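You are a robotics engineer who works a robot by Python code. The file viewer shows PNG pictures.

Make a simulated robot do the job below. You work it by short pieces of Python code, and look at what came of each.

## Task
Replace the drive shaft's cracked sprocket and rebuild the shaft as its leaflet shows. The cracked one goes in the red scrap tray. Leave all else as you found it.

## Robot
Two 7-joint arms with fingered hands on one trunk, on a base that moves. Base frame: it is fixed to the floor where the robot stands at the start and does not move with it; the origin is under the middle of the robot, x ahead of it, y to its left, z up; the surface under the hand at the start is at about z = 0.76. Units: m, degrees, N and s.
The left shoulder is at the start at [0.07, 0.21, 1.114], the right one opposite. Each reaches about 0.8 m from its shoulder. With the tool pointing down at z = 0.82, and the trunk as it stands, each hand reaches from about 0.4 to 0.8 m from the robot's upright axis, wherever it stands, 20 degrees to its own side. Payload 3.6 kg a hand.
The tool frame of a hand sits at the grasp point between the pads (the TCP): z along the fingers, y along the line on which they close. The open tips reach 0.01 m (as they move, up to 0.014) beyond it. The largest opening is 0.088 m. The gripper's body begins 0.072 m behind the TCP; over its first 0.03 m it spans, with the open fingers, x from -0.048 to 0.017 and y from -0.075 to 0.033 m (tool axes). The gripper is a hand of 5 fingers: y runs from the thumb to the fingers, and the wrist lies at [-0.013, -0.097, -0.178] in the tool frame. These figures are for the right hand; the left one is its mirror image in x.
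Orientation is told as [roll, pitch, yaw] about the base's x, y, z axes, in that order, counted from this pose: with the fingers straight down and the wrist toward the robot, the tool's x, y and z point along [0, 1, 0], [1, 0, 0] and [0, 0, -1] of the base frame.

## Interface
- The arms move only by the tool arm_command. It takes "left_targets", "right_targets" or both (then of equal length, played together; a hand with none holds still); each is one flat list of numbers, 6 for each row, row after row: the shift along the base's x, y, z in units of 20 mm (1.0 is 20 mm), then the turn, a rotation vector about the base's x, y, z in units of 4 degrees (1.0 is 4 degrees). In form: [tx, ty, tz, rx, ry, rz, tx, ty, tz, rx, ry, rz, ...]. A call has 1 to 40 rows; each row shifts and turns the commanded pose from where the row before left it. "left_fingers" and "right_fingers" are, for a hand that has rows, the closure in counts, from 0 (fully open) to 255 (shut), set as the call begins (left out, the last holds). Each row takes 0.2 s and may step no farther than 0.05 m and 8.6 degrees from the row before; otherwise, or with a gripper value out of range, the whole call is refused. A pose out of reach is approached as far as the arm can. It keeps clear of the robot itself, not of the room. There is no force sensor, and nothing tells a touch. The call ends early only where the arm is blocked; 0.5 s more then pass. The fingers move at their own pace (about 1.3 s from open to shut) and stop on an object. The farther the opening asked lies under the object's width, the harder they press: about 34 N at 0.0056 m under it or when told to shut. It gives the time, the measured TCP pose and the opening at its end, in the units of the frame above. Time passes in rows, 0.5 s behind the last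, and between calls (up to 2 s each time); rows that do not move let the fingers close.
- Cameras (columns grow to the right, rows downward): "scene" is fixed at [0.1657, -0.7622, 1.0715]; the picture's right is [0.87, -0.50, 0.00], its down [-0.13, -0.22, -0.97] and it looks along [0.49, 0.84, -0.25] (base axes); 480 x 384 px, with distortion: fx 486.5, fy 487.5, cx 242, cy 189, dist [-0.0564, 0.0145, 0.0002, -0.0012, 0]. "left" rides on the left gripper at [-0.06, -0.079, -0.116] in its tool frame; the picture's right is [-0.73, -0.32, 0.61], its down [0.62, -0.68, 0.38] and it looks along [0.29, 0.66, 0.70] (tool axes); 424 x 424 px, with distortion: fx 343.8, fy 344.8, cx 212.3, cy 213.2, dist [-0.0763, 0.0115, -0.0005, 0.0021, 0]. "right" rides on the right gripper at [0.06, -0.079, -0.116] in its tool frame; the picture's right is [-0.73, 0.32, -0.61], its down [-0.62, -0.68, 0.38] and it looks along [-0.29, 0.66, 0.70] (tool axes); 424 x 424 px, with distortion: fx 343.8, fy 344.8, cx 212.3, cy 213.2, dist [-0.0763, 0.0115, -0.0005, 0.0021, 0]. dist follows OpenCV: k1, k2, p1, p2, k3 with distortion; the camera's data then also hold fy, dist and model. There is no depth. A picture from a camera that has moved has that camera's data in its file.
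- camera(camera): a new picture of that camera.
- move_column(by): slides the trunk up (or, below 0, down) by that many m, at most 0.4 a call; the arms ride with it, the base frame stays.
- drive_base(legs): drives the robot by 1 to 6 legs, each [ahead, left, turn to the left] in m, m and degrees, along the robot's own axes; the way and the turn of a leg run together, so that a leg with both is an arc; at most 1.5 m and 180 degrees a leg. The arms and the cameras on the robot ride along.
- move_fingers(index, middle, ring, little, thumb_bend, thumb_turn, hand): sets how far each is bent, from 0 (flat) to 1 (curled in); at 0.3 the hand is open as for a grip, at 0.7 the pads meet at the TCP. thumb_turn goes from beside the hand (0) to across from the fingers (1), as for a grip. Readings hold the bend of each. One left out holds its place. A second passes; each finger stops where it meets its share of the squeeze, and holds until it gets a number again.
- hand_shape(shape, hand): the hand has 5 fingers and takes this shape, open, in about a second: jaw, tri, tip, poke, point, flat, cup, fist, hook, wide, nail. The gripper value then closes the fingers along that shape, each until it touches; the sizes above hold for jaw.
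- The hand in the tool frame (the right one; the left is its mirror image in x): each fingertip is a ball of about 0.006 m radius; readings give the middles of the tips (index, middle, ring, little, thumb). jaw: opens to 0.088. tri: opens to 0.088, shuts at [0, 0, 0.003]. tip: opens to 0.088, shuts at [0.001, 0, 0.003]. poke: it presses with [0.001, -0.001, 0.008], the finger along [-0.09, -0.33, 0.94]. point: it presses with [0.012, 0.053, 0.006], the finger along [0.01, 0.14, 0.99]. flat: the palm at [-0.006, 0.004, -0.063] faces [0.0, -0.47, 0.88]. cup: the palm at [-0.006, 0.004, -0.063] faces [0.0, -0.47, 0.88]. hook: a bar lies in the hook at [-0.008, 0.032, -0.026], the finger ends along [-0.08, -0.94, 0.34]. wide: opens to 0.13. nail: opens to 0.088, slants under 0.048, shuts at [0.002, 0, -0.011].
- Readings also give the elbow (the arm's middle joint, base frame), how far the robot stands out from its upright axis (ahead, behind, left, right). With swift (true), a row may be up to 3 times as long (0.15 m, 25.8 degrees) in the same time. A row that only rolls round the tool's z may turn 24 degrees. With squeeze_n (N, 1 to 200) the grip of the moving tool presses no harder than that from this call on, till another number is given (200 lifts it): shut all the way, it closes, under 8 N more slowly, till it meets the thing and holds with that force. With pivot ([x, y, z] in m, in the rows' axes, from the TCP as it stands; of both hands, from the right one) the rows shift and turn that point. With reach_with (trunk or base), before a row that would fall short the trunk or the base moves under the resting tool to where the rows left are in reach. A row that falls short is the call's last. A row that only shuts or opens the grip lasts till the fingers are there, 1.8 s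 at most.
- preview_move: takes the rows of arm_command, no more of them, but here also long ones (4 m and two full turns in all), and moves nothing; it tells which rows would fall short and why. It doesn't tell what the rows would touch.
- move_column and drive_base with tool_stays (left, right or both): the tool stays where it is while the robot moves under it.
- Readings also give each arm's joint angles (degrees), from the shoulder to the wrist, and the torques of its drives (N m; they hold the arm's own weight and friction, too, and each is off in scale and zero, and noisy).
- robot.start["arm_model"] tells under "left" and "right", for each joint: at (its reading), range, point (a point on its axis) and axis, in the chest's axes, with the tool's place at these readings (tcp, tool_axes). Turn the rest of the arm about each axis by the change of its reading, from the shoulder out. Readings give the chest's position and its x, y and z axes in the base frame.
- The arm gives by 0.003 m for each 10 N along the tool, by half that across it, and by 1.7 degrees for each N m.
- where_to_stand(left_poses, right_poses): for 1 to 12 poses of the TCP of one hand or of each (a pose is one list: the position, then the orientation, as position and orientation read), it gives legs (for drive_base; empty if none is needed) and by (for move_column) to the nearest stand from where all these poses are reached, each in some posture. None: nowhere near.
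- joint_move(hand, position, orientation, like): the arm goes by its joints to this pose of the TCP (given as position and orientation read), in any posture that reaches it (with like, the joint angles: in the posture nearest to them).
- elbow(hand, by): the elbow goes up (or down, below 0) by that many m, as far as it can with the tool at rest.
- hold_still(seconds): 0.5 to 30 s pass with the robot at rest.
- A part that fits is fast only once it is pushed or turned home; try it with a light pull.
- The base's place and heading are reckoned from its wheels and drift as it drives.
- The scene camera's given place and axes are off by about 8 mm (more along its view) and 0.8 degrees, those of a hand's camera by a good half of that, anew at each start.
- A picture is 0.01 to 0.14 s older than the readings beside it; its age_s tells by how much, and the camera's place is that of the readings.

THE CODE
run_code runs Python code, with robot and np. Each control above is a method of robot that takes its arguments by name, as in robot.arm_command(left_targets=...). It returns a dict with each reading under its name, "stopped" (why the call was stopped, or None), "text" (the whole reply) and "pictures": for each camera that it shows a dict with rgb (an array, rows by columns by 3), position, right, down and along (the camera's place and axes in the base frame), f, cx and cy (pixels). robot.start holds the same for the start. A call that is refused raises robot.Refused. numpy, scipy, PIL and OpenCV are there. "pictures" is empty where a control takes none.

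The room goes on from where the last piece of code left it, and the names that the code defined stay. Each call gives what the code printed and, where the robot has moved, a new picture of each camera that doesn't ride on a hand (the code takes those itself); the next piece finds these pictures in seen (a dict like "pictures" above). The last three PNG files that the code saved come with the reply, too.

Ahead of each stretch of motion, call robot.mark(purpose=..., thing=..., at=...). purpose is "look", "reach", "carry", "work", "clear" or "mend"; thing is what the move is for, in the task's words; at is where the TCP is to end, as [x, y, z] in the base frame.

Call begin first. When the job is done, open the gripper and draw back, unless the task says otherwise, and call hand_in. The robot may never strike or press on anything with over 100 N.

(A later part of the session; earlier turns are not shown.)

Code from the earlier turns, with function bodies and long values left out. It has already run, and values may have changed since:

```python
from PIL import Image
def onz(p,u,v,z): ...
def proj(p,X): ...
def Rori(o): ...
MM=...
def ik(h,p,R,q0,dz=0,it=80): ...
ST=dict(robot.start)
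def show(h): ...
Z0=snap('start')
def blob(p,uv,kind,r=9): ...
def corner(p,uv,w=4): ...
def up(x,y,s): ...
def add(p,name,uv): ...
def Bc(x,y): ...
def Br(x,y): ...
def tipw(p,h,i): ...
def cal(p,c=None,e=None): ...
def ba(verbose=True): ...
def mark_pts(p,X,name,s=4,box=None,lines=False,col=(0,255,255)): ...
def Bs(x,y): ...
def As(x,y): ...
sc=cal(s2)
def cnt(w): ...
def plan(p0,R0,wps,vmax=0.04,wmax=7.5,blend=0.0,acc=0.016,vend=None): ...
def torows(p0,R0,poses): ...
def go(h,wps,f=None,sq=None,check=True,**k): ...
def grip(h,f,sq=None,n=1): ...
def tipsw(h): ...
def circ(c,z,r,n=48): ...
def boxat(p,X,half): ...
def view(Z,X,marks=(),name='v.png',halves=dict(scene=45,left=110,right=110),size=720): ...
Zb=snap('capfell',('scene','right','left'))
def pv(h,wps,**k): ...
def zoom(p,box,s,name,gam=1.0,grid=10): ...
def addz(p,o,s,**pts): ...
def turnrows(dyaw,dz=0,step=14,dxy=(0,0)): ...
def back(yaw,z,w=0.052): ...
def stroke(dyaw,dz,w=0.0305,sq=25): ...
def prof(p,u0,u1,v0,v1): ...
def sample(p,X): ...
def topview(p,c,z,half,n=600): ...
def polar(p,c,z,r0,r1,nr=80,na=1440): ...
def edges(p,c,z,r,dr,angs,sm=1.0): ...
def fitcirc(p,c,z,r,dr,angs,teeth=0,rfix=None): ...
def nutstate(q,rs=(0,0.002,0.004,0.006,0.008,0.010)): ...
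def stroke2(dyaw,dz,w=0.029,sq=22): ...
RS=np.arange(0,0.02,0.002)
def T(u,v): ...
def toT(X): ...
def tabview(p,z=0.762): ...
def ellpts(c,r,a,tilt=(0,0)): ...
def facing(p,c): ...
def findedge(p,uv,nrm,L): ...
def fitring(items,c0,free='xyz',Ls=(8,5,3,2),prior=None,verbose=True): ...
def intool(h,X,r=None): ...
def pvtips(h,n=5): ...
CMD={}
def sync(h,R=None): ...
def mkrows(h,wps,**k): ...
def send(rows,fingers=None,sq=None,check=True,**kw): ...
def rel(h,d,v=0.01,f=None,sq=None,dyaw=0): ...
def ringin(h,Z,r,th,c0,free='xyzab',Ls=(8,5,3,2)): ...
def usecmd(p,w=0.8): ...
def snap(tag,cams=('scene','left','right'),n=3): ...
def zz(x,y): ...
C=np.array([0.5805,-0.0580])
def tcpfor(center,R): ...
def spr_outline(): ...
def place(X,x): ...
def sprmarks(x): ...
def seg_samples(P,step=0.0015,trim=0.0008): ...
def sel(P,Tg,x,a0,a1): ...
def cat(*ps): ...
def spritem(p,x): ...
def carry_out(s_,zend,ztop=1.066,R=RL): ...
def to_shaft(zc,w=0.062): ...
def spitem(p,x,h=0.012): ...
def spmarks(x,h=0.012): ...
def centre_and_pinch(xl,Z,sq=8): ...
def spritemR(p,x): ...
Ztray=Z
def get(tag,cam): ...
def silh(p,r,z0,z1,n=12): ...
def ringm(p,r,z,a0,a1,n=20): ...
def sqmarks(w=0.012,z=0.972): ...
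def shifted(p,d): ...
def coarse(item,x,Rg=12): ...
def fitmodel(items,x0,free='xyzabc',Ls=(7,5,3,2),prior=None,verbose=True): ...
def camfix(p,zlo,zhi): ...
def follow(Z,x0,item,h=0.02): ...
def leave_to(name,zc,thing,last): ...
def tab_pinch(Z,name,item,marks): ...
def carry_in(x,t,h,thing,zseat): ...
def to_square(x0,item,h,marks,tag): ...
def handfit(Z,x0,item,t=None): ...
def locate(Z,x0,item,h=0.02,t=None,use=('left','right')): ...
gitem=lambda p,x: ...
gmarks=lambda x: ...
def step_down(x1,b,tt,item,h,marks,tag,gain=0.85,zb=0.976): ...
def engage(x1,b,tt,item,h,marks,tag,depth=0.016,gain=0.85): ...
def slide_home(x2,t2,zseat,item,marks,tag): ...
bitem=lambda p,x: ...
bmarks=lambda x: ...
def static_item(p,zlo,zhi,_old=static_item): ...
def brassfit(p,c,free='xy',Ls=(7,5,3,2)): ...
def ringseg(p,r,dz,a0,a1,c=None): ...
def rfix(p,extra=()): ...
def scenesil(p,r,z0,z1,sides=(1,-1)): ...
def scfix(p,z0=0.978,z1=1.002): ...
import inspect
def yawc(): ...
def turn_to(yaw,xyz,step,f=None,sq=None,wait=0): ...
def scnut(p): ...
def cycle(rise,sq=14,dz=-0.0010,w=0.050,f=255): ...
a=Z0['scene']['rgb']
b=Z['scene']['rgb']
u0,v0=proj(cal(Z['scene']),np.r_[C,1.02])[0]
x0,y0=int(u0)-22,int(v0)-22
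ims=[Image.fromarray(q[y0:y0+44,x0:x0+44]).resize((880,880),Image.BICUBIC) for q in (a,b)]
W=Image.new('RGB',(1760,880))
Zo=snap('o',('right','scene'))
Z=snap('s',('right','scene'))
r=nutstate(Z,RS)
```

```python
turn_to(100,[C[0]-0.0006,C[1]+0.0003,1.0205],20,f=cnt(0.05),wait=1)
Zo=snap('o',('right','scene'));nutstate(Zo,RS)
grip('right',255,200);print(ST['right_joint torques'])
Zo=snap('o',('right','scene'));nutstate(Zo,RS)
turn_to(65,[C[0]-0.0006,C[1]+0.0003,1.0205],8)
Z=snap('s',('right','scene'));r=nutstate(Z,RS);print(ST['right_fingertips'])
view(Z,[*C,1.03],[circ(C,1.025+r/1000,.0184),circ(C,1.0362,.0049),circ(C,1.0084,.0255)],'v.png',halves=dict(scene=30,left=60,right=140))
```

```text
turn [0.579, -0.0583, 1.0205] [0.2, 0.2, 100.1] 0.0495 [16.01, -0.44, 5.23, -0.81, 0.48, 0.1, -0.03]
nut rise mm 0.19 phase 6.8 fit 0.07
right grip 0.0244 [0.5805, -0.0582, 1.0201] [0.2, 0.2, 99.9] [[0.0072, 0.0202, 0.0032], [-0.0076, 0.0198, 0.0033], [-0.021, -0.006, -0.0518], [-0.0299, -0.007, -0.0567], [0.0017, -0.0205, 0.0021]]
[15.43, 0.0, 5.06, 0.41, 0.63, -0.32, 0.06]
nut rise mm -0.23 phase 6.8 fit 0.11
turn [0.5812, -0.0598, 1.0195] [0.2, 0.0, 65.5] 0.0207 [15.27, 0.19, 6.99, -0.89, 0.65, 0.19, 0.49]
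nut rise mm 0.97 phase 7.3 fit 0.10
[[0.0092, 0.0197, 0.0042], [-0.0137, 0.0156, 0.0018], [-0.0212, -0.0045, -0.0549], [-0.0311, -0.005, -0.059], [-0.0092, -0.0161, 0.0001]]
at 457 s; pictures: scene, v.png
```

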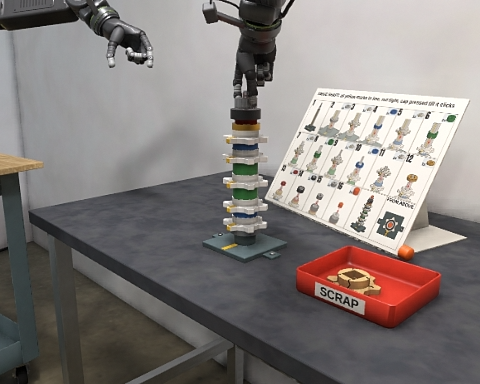

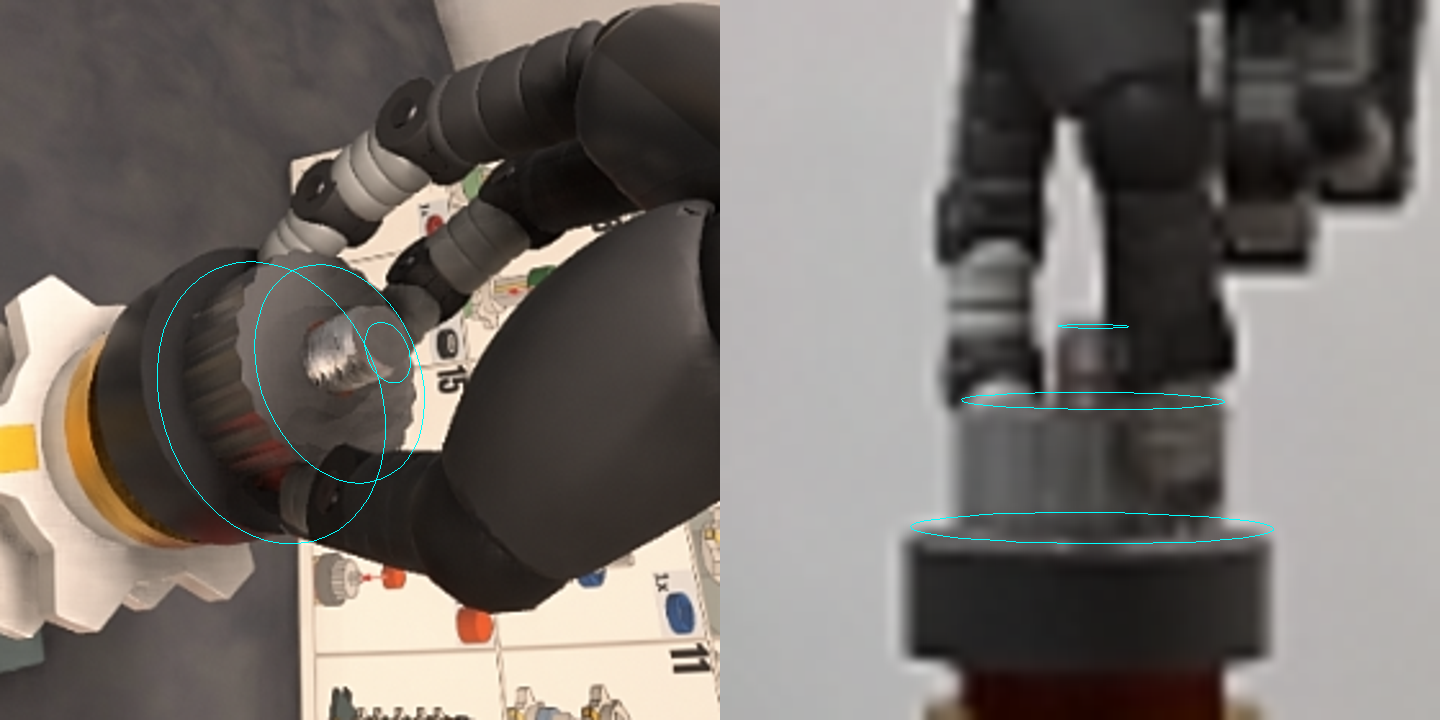

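```python
for nm in ['Znut','Zb','Zt1','Za','Zt2','Zg']:
    try: print(nm,globals()[nm]['right']['tag'],globals()[nm]['right']['st']['right_joint torques'],globals()[nm]['right']['st']['right_orientation'],end=' ');nutstate(globals()[nm],RS)
    except Exception as e: print(nm,e)
turn_to(57,[C[0]-0.0006,C[1]+0.0003,1.0205],4)
Z=snap('s',('right','scene'));r=nutstate(Z,RS);print(ST['right_fingertips'])
view(Z,[*C,1.03],[circ(C,1.025+r/1000,.0184),circ(C,1.0362,.0049),circ(C,1.0084,.0255)],'v.png',halves=dict(scene=30,left=60,right=140))
```

```text
Znut atnut [14.61, -0.15, 5.3, -1.52, -0.45, -0.14, 0.02] [-0.1, -0.1, -19.7] nut rise mm 13.29 phase 2.3 fit 0.51
Zb capfell [14.23, -0.16, 6.22, 0.52, -0.14, 0.4, 0.01] [0.1, 0.2, 39.7] nut rise mm 1.21 phase -0.7 fit 0.06
Zt1 nutturn1 [15.88, -1.4, 5.59, 0.02, 0.73, 0.49, -0.05] [0.0, -0.1, 104.5] nut rise mm 0.56 phase -0.8 fit 0.06
Za nutback1 [14.3, 0.08, 4.84, -2.31, -0.43, -0.15, 0.02] [0.1, -0.1, -19.4] nut rise mm -0.11 phase -0.5 fit 0.22
Zt2 nutturn2 [15.67, 0.53, 4.63, 0.23, 0.49, -0.33, 0.12] [0.0, 0.1, 105.3] nut rise mm 0.41 phase -0.9 fit 0.04
Zg nutgrip [14.81, 0.7, 5.47, -1.82, -0.66, 0.04, 0.02] [-0.2, -0.1, -20.5] nut rise mm 1.08 phase -0.6 fit 0.10
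turn [0.5831, -0.0607, 1.019] [0.0, -0.2, 56.8] 0.0211 [13.44, -3.23, 6.39, 3.95, 1.8, -0.47, 0.32]
nut rise mm 0.26 phase 6.6 fit 0.07
[[0.0048, 0.02, 0.0031], [-0.0115, 0.0138, 0.0028], [-0.0212, -0.0045, -0.0549], [-0.0311, -0.005, -0.059], [-0.0105, -0.0153, 0.0001]]
at 458 s; pictures: scene, v.png
```

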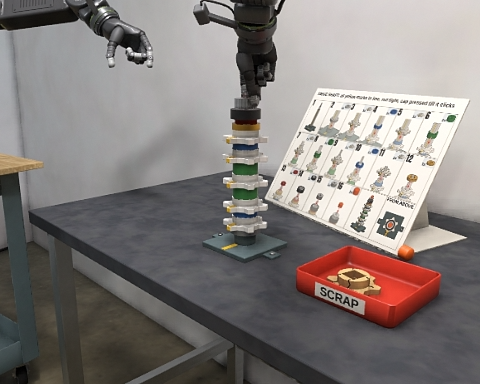

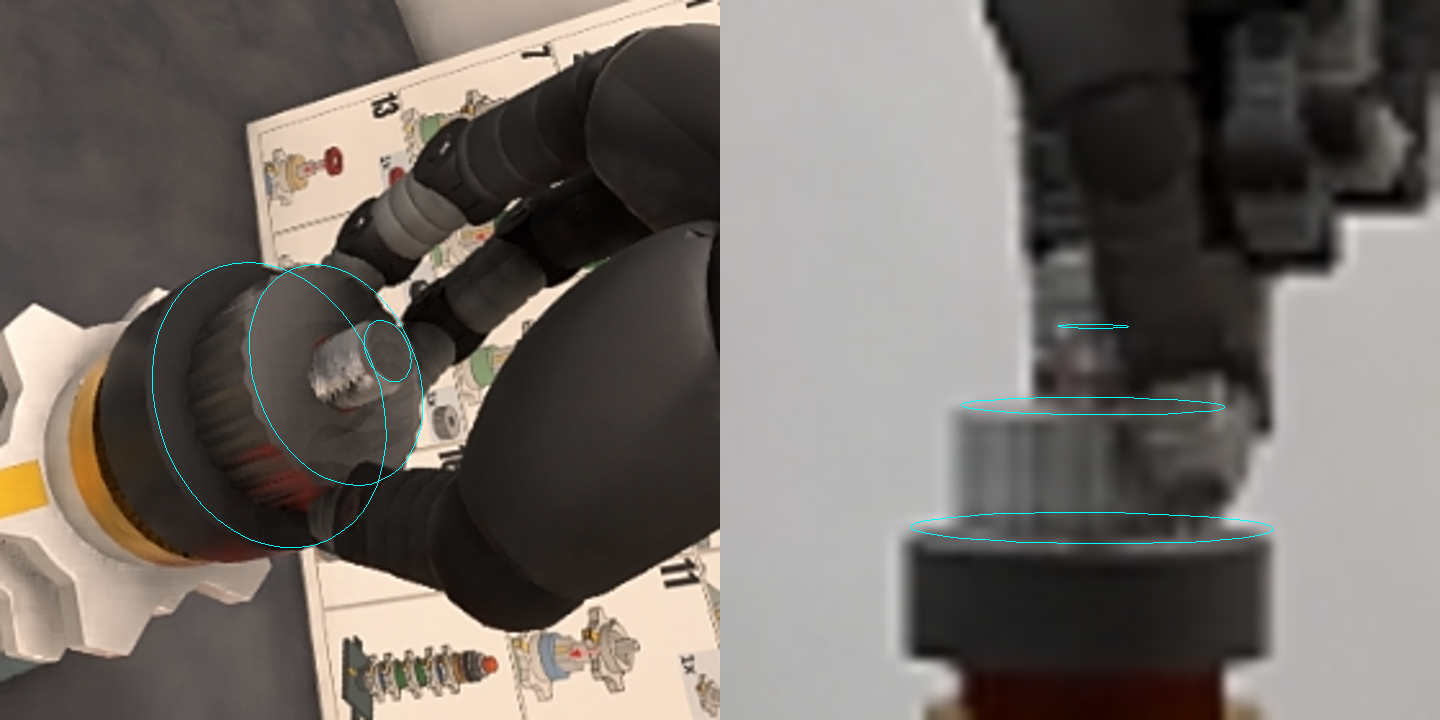

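```python
p,R=CMD['right']
robot.mark(purpose='clear',thing='knurled nut',at=[float(p[0]),float(p[1]),1.075])
grip('right',cnt(0.056),20,n=2)
Zo=snap('nut_tight');nutstate(Zo,RS);Ztight=Zo
go('right',[(np.r_[p[:2],1.075],R,0.025)])
Z=snap('nut_tight_up');Zup=Z
view(Z,[*C,1.02],[circ(C,1.025,.0184),circ(C,1.0362,.0049),circ(C,1.0084,.0255)],'v.png',halves=dict(scene=30,left=60,right=100))
print(ST['text'])
```

```text
right grip 0.0584 [0.5807, -0.0583, 1.0208] [-0.1, -0.2, 56.8] [[0.0075, 0.0342, 0.0046], [-0.0082, 0.0336, 0.0031], [-0.0211, -0.0063, -0.0476], [-0.0293, -0.007, -0.0519], [0.0, -0.0351, 0.004]]
nut rise mm 0.39 phase 6.9 fit 0.08
right at [ 0.5811 -0.0566  1.0741] [-0.1, -0.1, 56.8] err mm [ 1.2  1.1 -0.9] open 0.0584
t: 461.4
left_position: [0.4721, 0.2212, 1.0809]
left_orientation: [-38.2, 0.0, -19.8]
left_opening: 0.0621
left_shape: tip
left_bend: [0.41, 0.93, 0.95, 0.96, 0.41, 1.0]
left_fingertips: [[0.0001, 0.0373, 0.0037], [0.007, -0.003, -0.0394], [0.0212, -0.0065, -0.0461], [0.0299, -0.007, -0.0513], [0.0002, -0.0375, 0.0019]]
left_joint angles: [51.7, 75.0, -49.2, 112.3, 108.2, -51.3, 19.1]
left_joint torques: [9.67, 4.21, 7.31, 1.2, 0.13, 0.54, 0.0]
left_elbow: [0.1598, 0.5016, 1.1847]
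right_position: [0.5811, -0.0566, 1.0741]
right_orientation: [-0.1, -0.1, 56.8]
right_opening: 0.0584
right_shape: tri
right_bend: [0.44, 0.44, 0.95, 0.96, 0.43, 0.99]
right_fingertips: [[0.0075, 0.0342, 0.0046], [-0.0082, 0.0336, 0.0031], [-0.0211, -0.0063, -0.0476], [-0.0293, -0.007, -0.0519], [0.0, -0.0351, 0.004]]
right_joint angles: [107.5, 32.9, -111.8, 88.6, 109.8, -41.7, -7.8]
right_joint torques: [14.61, -0.24, 6.07, -1.89, 0.11, 0.43, 0.0]
right_elbow: [0.3322, -0.3525, 1.3047]
right joints allow a turn about the tool's z of: [130.0, -50.0]
trunk travel left (down, up): [-0.768, 0.172]
robot x, y, heading: [0.001, 0.0041, -0.1]
stands out: [0.634, 0.267, 0.573, 0.428]
chest position: [0.0032, 0.0018, 1.2323]
chest axes: [[1.0, 0.0, -0.0029], [0.0, 1.0, -0.0008], [0.0029, 0.0008, 1.0]]
at 461 s; pictures: scene
```

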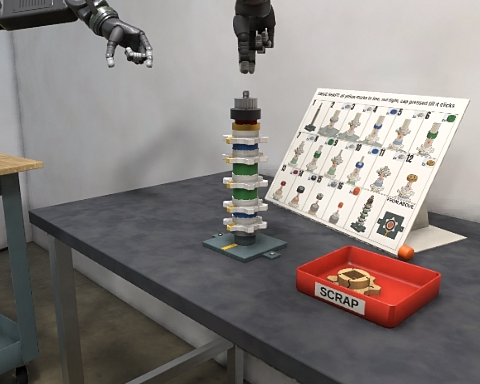

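```python
a=Z0['scene']['rgb'];b=Z['scene']['rgb']
x0,y0=223,78
ims=[Image.fromarray(q[y0:y0+44,x0:x0+44]).resize((700,700),Image.BICUBIC) for q in (a,Zb['scene']['rgb'],b)]
W=Image.new('RGB',(2100,700))
for i,im in enumerate(ims): W.paste(im,(700*i,0))
W.save('v.png')
A=Zb['scene']['rgb'].astype(float).mean(2);B=b.astype(float).mean(2)
print(np.c_[A[94:101,237:240].mean(1),B[94:101,237:240].mean(1),A[94:101,251:255].mean(1),B[94:101,251:255].mean(1)].round())
CP=np.array([0.788,-0.244,0.774])
view({'scene':Z['scene'],'right':Ztray['right'],'left':Z['left']},CP,[],'w.png',halves=dict(scene=30,left=40,right=50))
Image.fromarray(Ztray['right']['rgb']).resize((848,848),Image.BICUBIC).save('x.png')
```

```text
[[175. 185. 184. 182.]
 [175. 184. 183. 182.]
 [176. 185. 185. 185.]
 [169. 180. 177. 175.]
 [151. 162. 146. 138.]
 [101.  85. 100. 103.]
 [106.  93. 102. 106.]]
at 461 s; pictures: x.png
```

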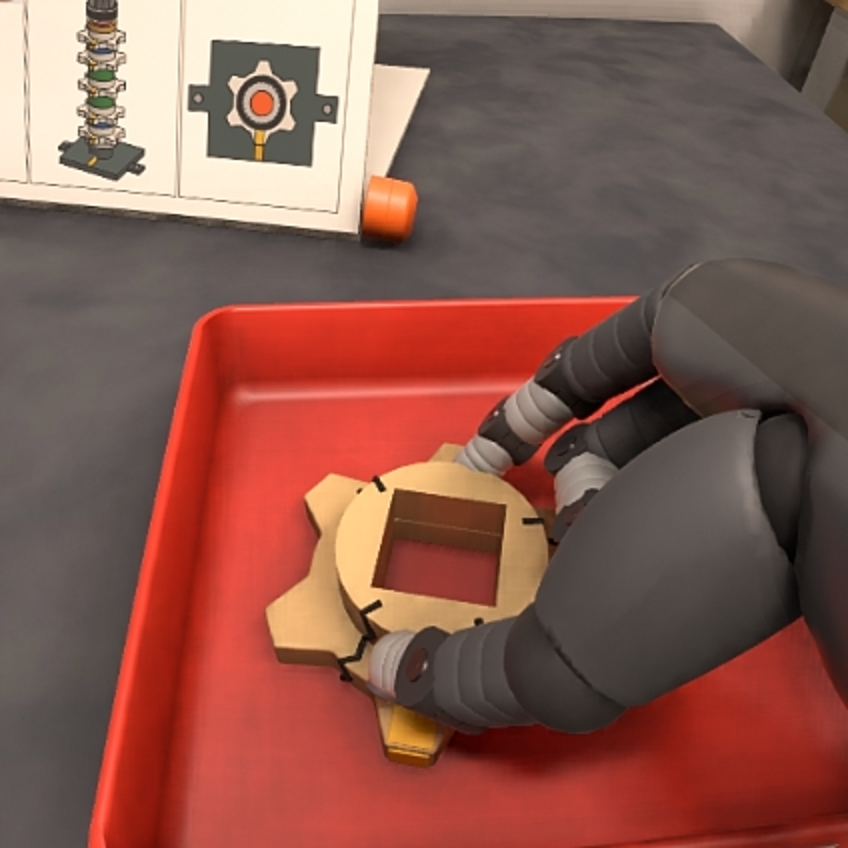

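View /workdir/runs/start0/v.png

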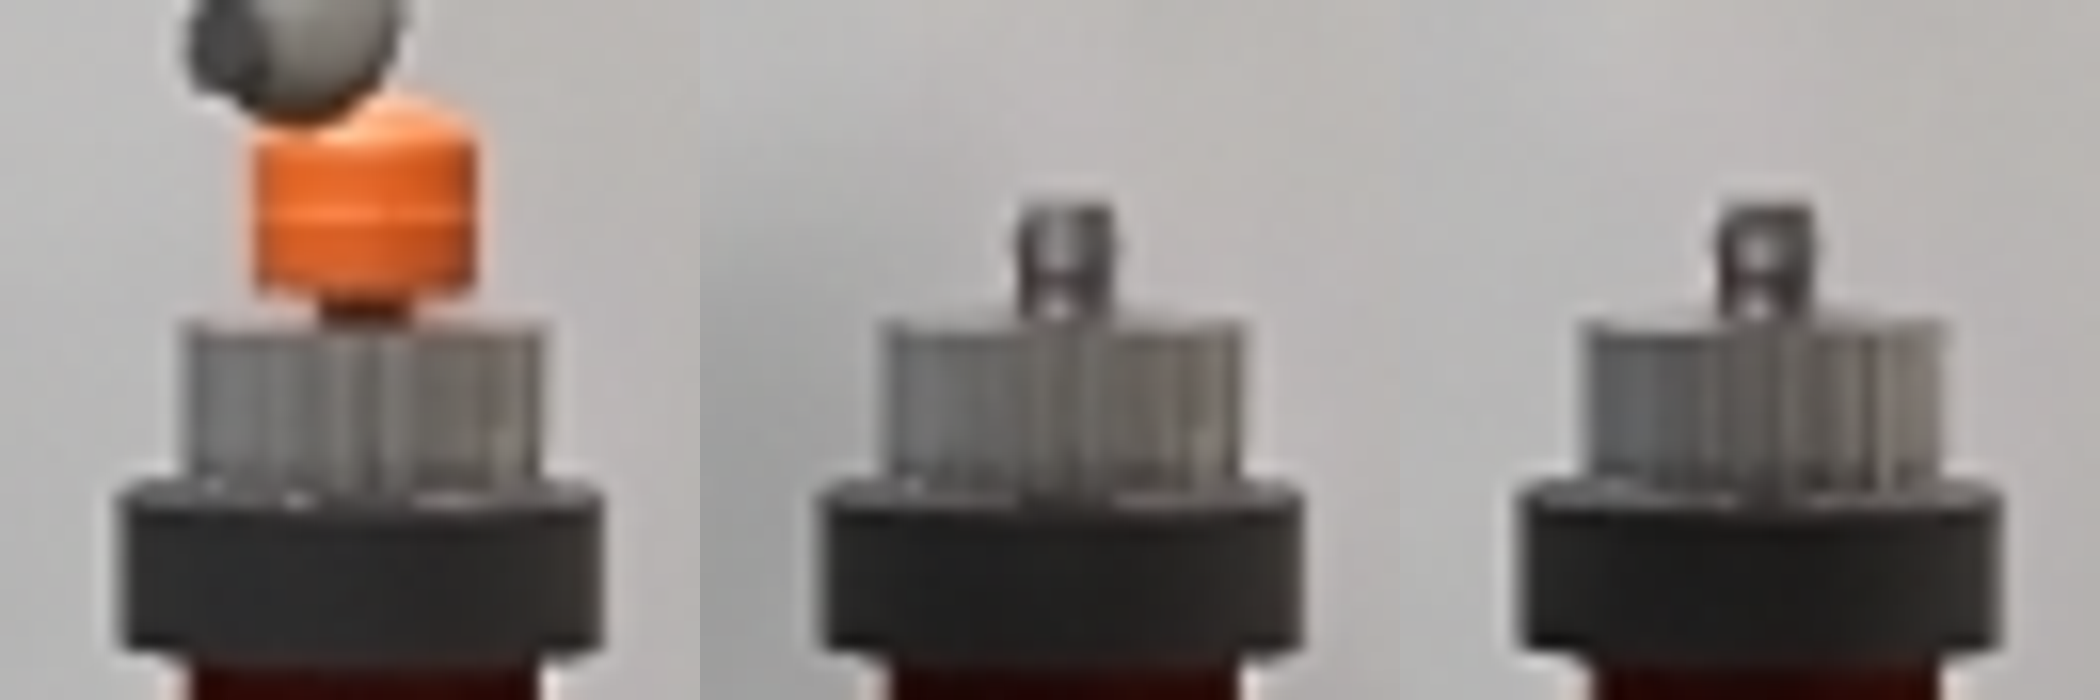

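View /workdir/runs/start0/w.png

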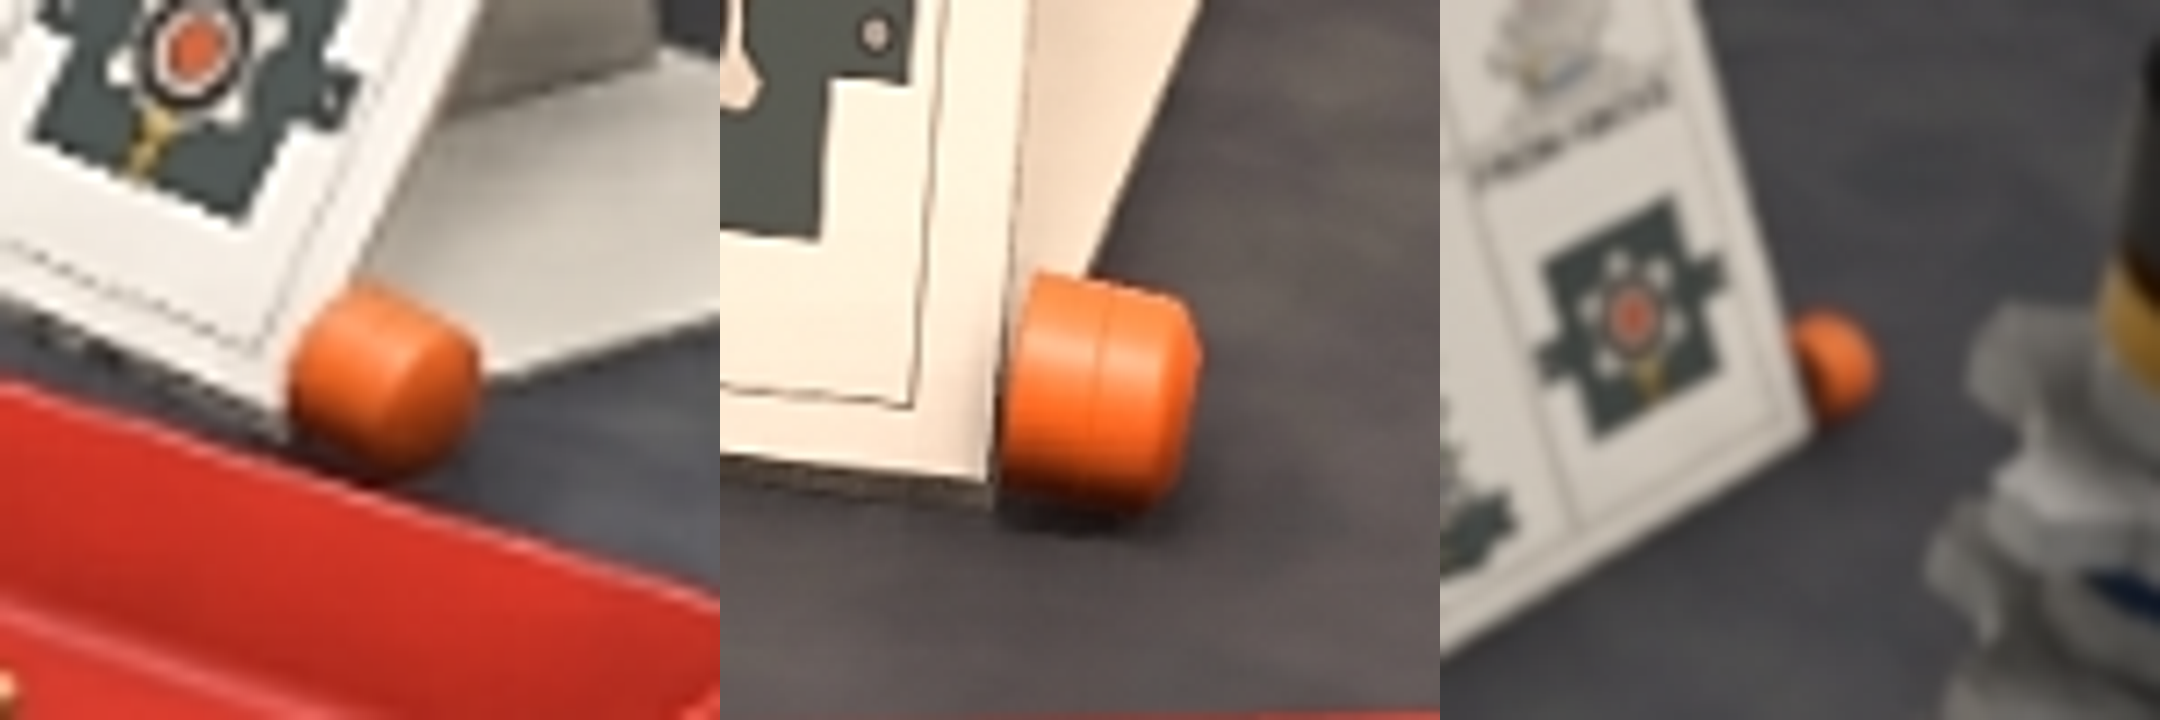

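```python
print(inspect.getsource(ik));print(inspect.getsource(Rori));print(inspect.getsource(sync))
print(robot.start['stands out'], MM['right']['range'])
sc=cal(Z['scene'])
print('table corner',onz(sc,29,210,0.761) if onz.__code__.co_argcount==4 else None)
print(robot.where_to_stand(right_poses=[[0.788,-0.243,0.776,45,0,0],[0.775,-0.28,0.83,45,0,0],[0.58,-0.058,1.04,-45,0,90]])['text'])
print(robot.where_to_stand(right_poses=[[0.788,-0.243,0.776,35,0,0]])['text'])
Image.fromarray(np.hstack([Z['left']['rgb'],Z['right']['rgb'],Z0['left']['rgb'],Z0['right']['rgb']])).save('v.png')
Image.fromarray(Z['scene']['rgb']).resize((1440,1152),Image.BICUBIC).save('w.png')
```

```text
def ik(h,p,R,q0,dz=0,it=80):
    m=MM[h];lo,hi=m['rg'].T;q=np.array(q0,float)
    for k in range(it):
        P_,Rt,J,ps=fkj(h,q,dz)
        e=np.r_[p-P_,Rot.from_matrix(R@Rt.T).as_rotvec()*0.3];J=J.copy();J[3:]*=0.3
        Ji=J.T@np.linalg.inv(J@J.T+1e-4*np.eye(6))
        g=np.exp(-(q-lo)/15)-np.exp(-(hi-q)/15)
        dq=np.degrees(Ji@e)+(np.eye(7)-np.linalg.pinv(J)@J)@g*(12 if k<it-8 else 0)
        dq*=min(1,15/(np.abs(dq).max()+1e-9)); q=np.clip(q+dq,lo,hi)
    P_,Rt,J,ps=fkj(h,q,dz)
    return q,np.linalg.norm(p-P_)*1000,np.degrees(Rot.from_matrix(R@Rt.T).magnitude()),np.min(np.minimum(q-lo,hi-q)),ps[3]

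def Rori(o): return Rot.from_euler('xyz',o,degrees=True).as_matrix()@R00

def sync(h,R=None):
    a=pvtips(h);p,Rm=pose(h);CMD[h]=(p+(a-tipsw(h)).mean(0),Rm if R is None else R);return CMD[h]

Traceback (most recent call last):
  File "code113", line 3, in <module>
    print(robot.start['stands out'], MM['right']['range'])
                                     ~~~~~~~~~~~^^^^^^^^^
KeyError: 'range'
at 461 s; pictures: none, as the robot has not moved
```

View /workdir/runs/start0/v.png

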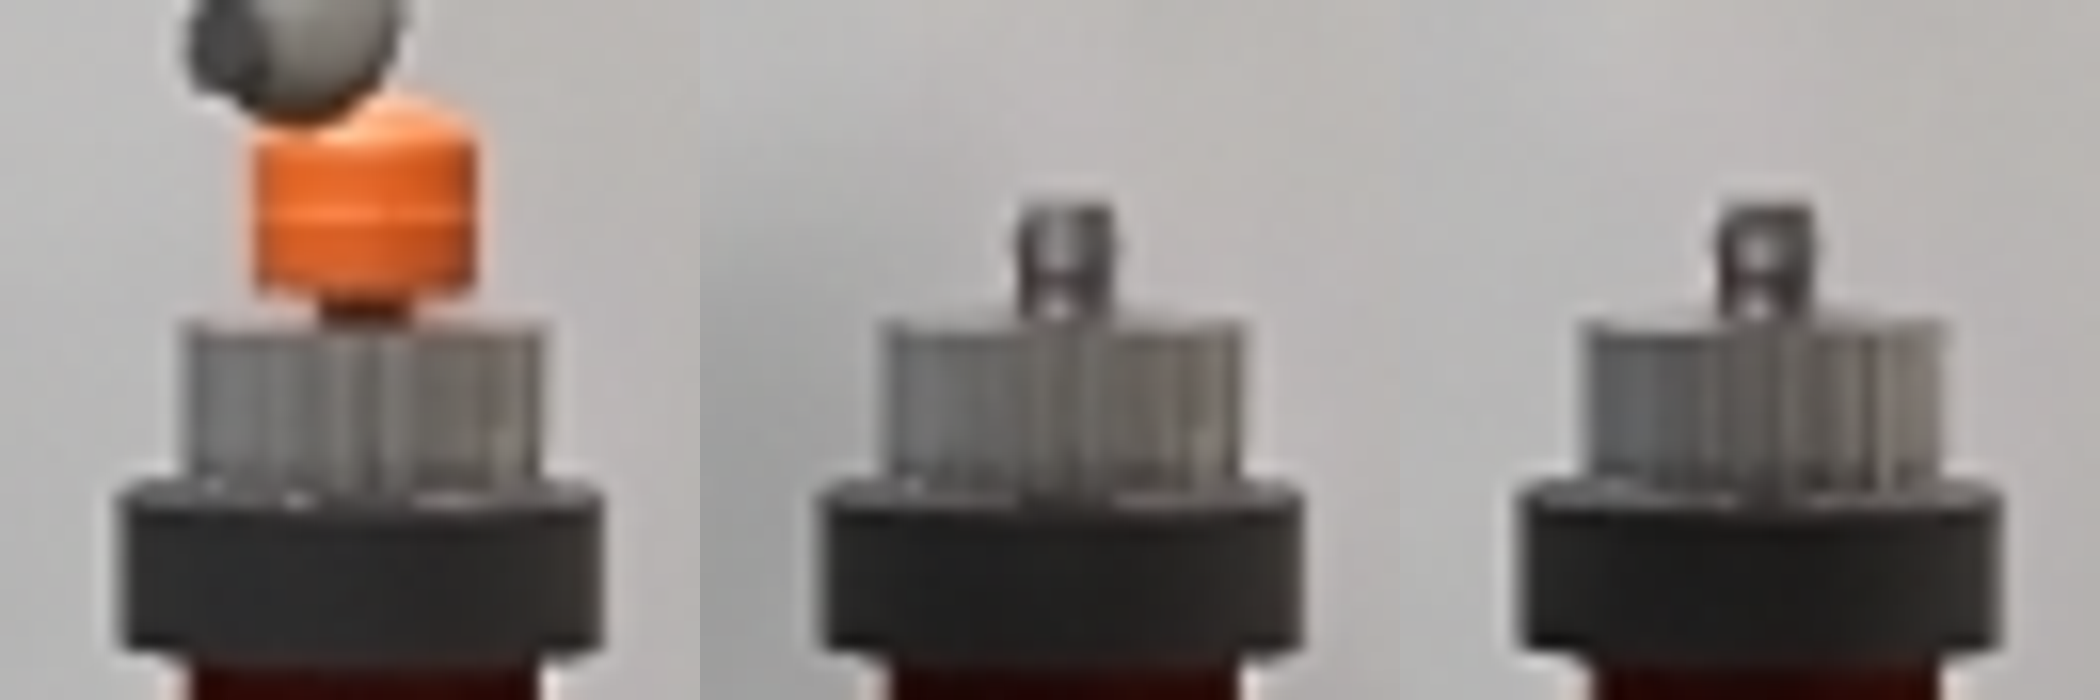

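View /workdir/runs/start0/w.png

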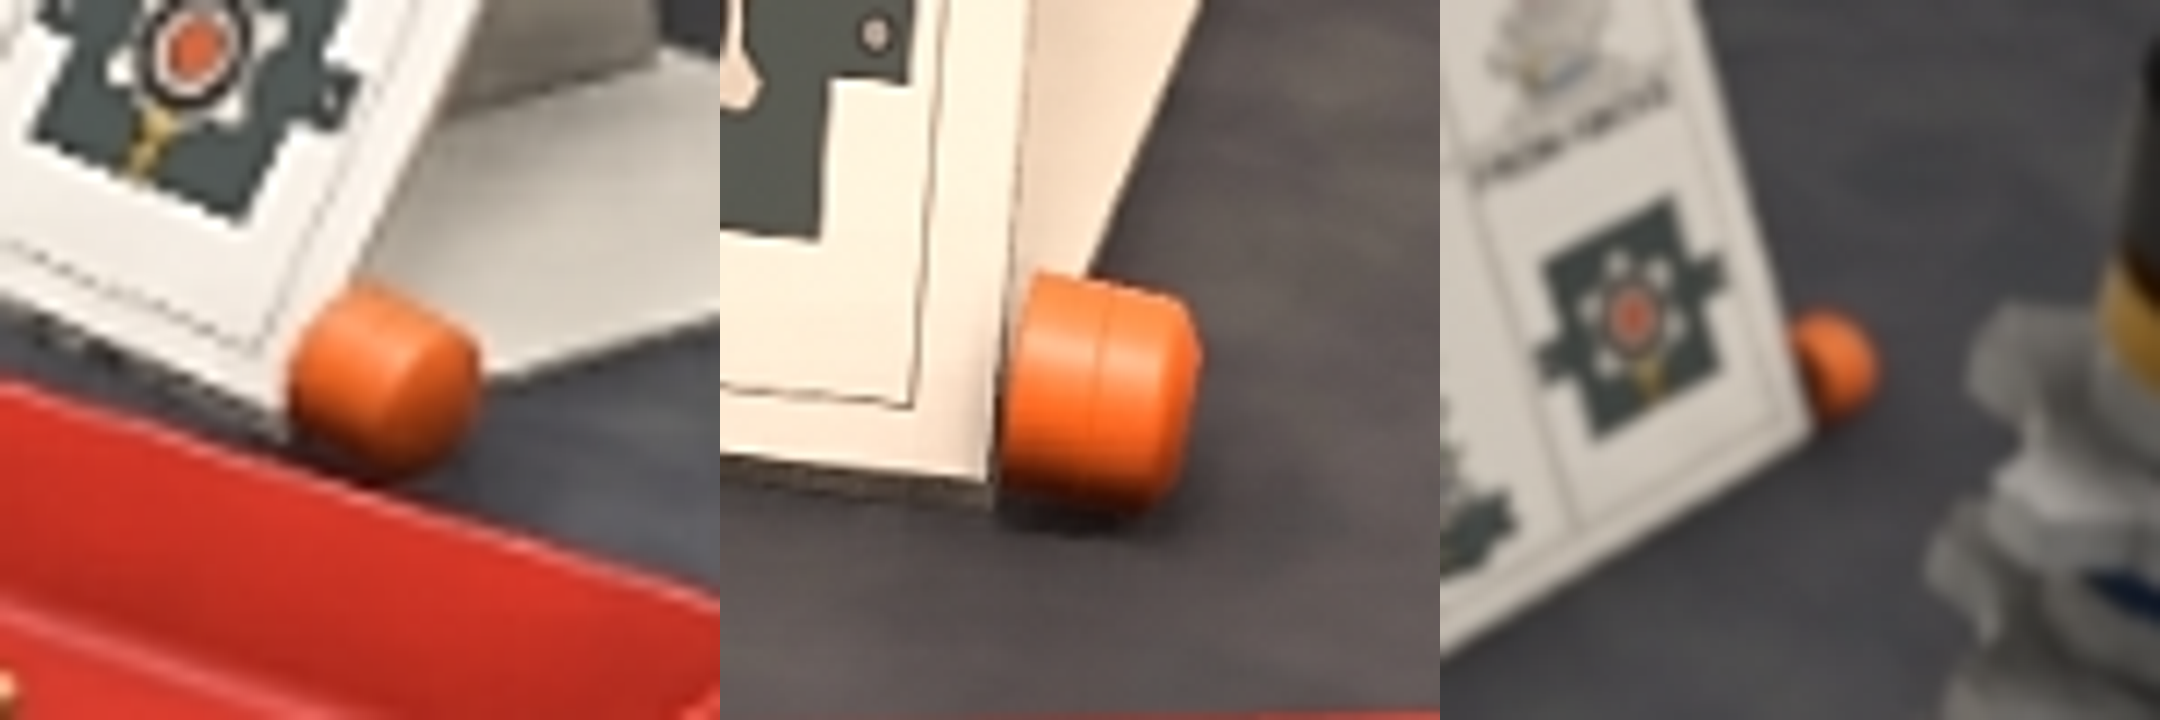

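```python
print(robot.start['stands out'], MM['right']['rg'].tolist(),MM['left']['rg'].tolist())
sc=cal(Z['scene'])
print(robot.where_to_stand(right_poses=[[0.788,-0.243,0.776,45,0,0],[0.775,-0.28,0.83,45,0,0],[0.58,-0.058,1.04,-45,0,90]])['text'][:400])
print(robot.where_to_stand(right_poses=[[0.788,-0.243,0.776,35,0,0]])['text'][:400])
Image.fromarray(np.hstack([Z['left']['rgb'],Z['right']['rgb'],Z0['left']['rgb'],Z0['right']['rgb']])).save('v.png')
Image.fromarray(Z['scene']['rgb']).resize((1440,1152),Image.BICUBIC).save('w.png')
```

```text
[0.614, 0.267, 0.47, 0.533] [[-66.0, 170.0], [-23.0, 147.0], [-147.0, 147.0], [2.0, 144.0], [-164.0, 164.0], [-81.0, 81.0], [-172.0, 172.0]] [[-66.0, 170.0], [-23.0, 147.0], [-147.0, 147.0], [2.0, 144.0], [-164.0, 164.0], [-81.0, 81.0], [-172.0, 172.0]]
legs: [[0.15, -0.075, 0.0]]
by: -0.3
legs: [[0.225, 0.0, 0.0]]
by: -0.1
at 461 s; pictures: scene, v.png, w.png
```

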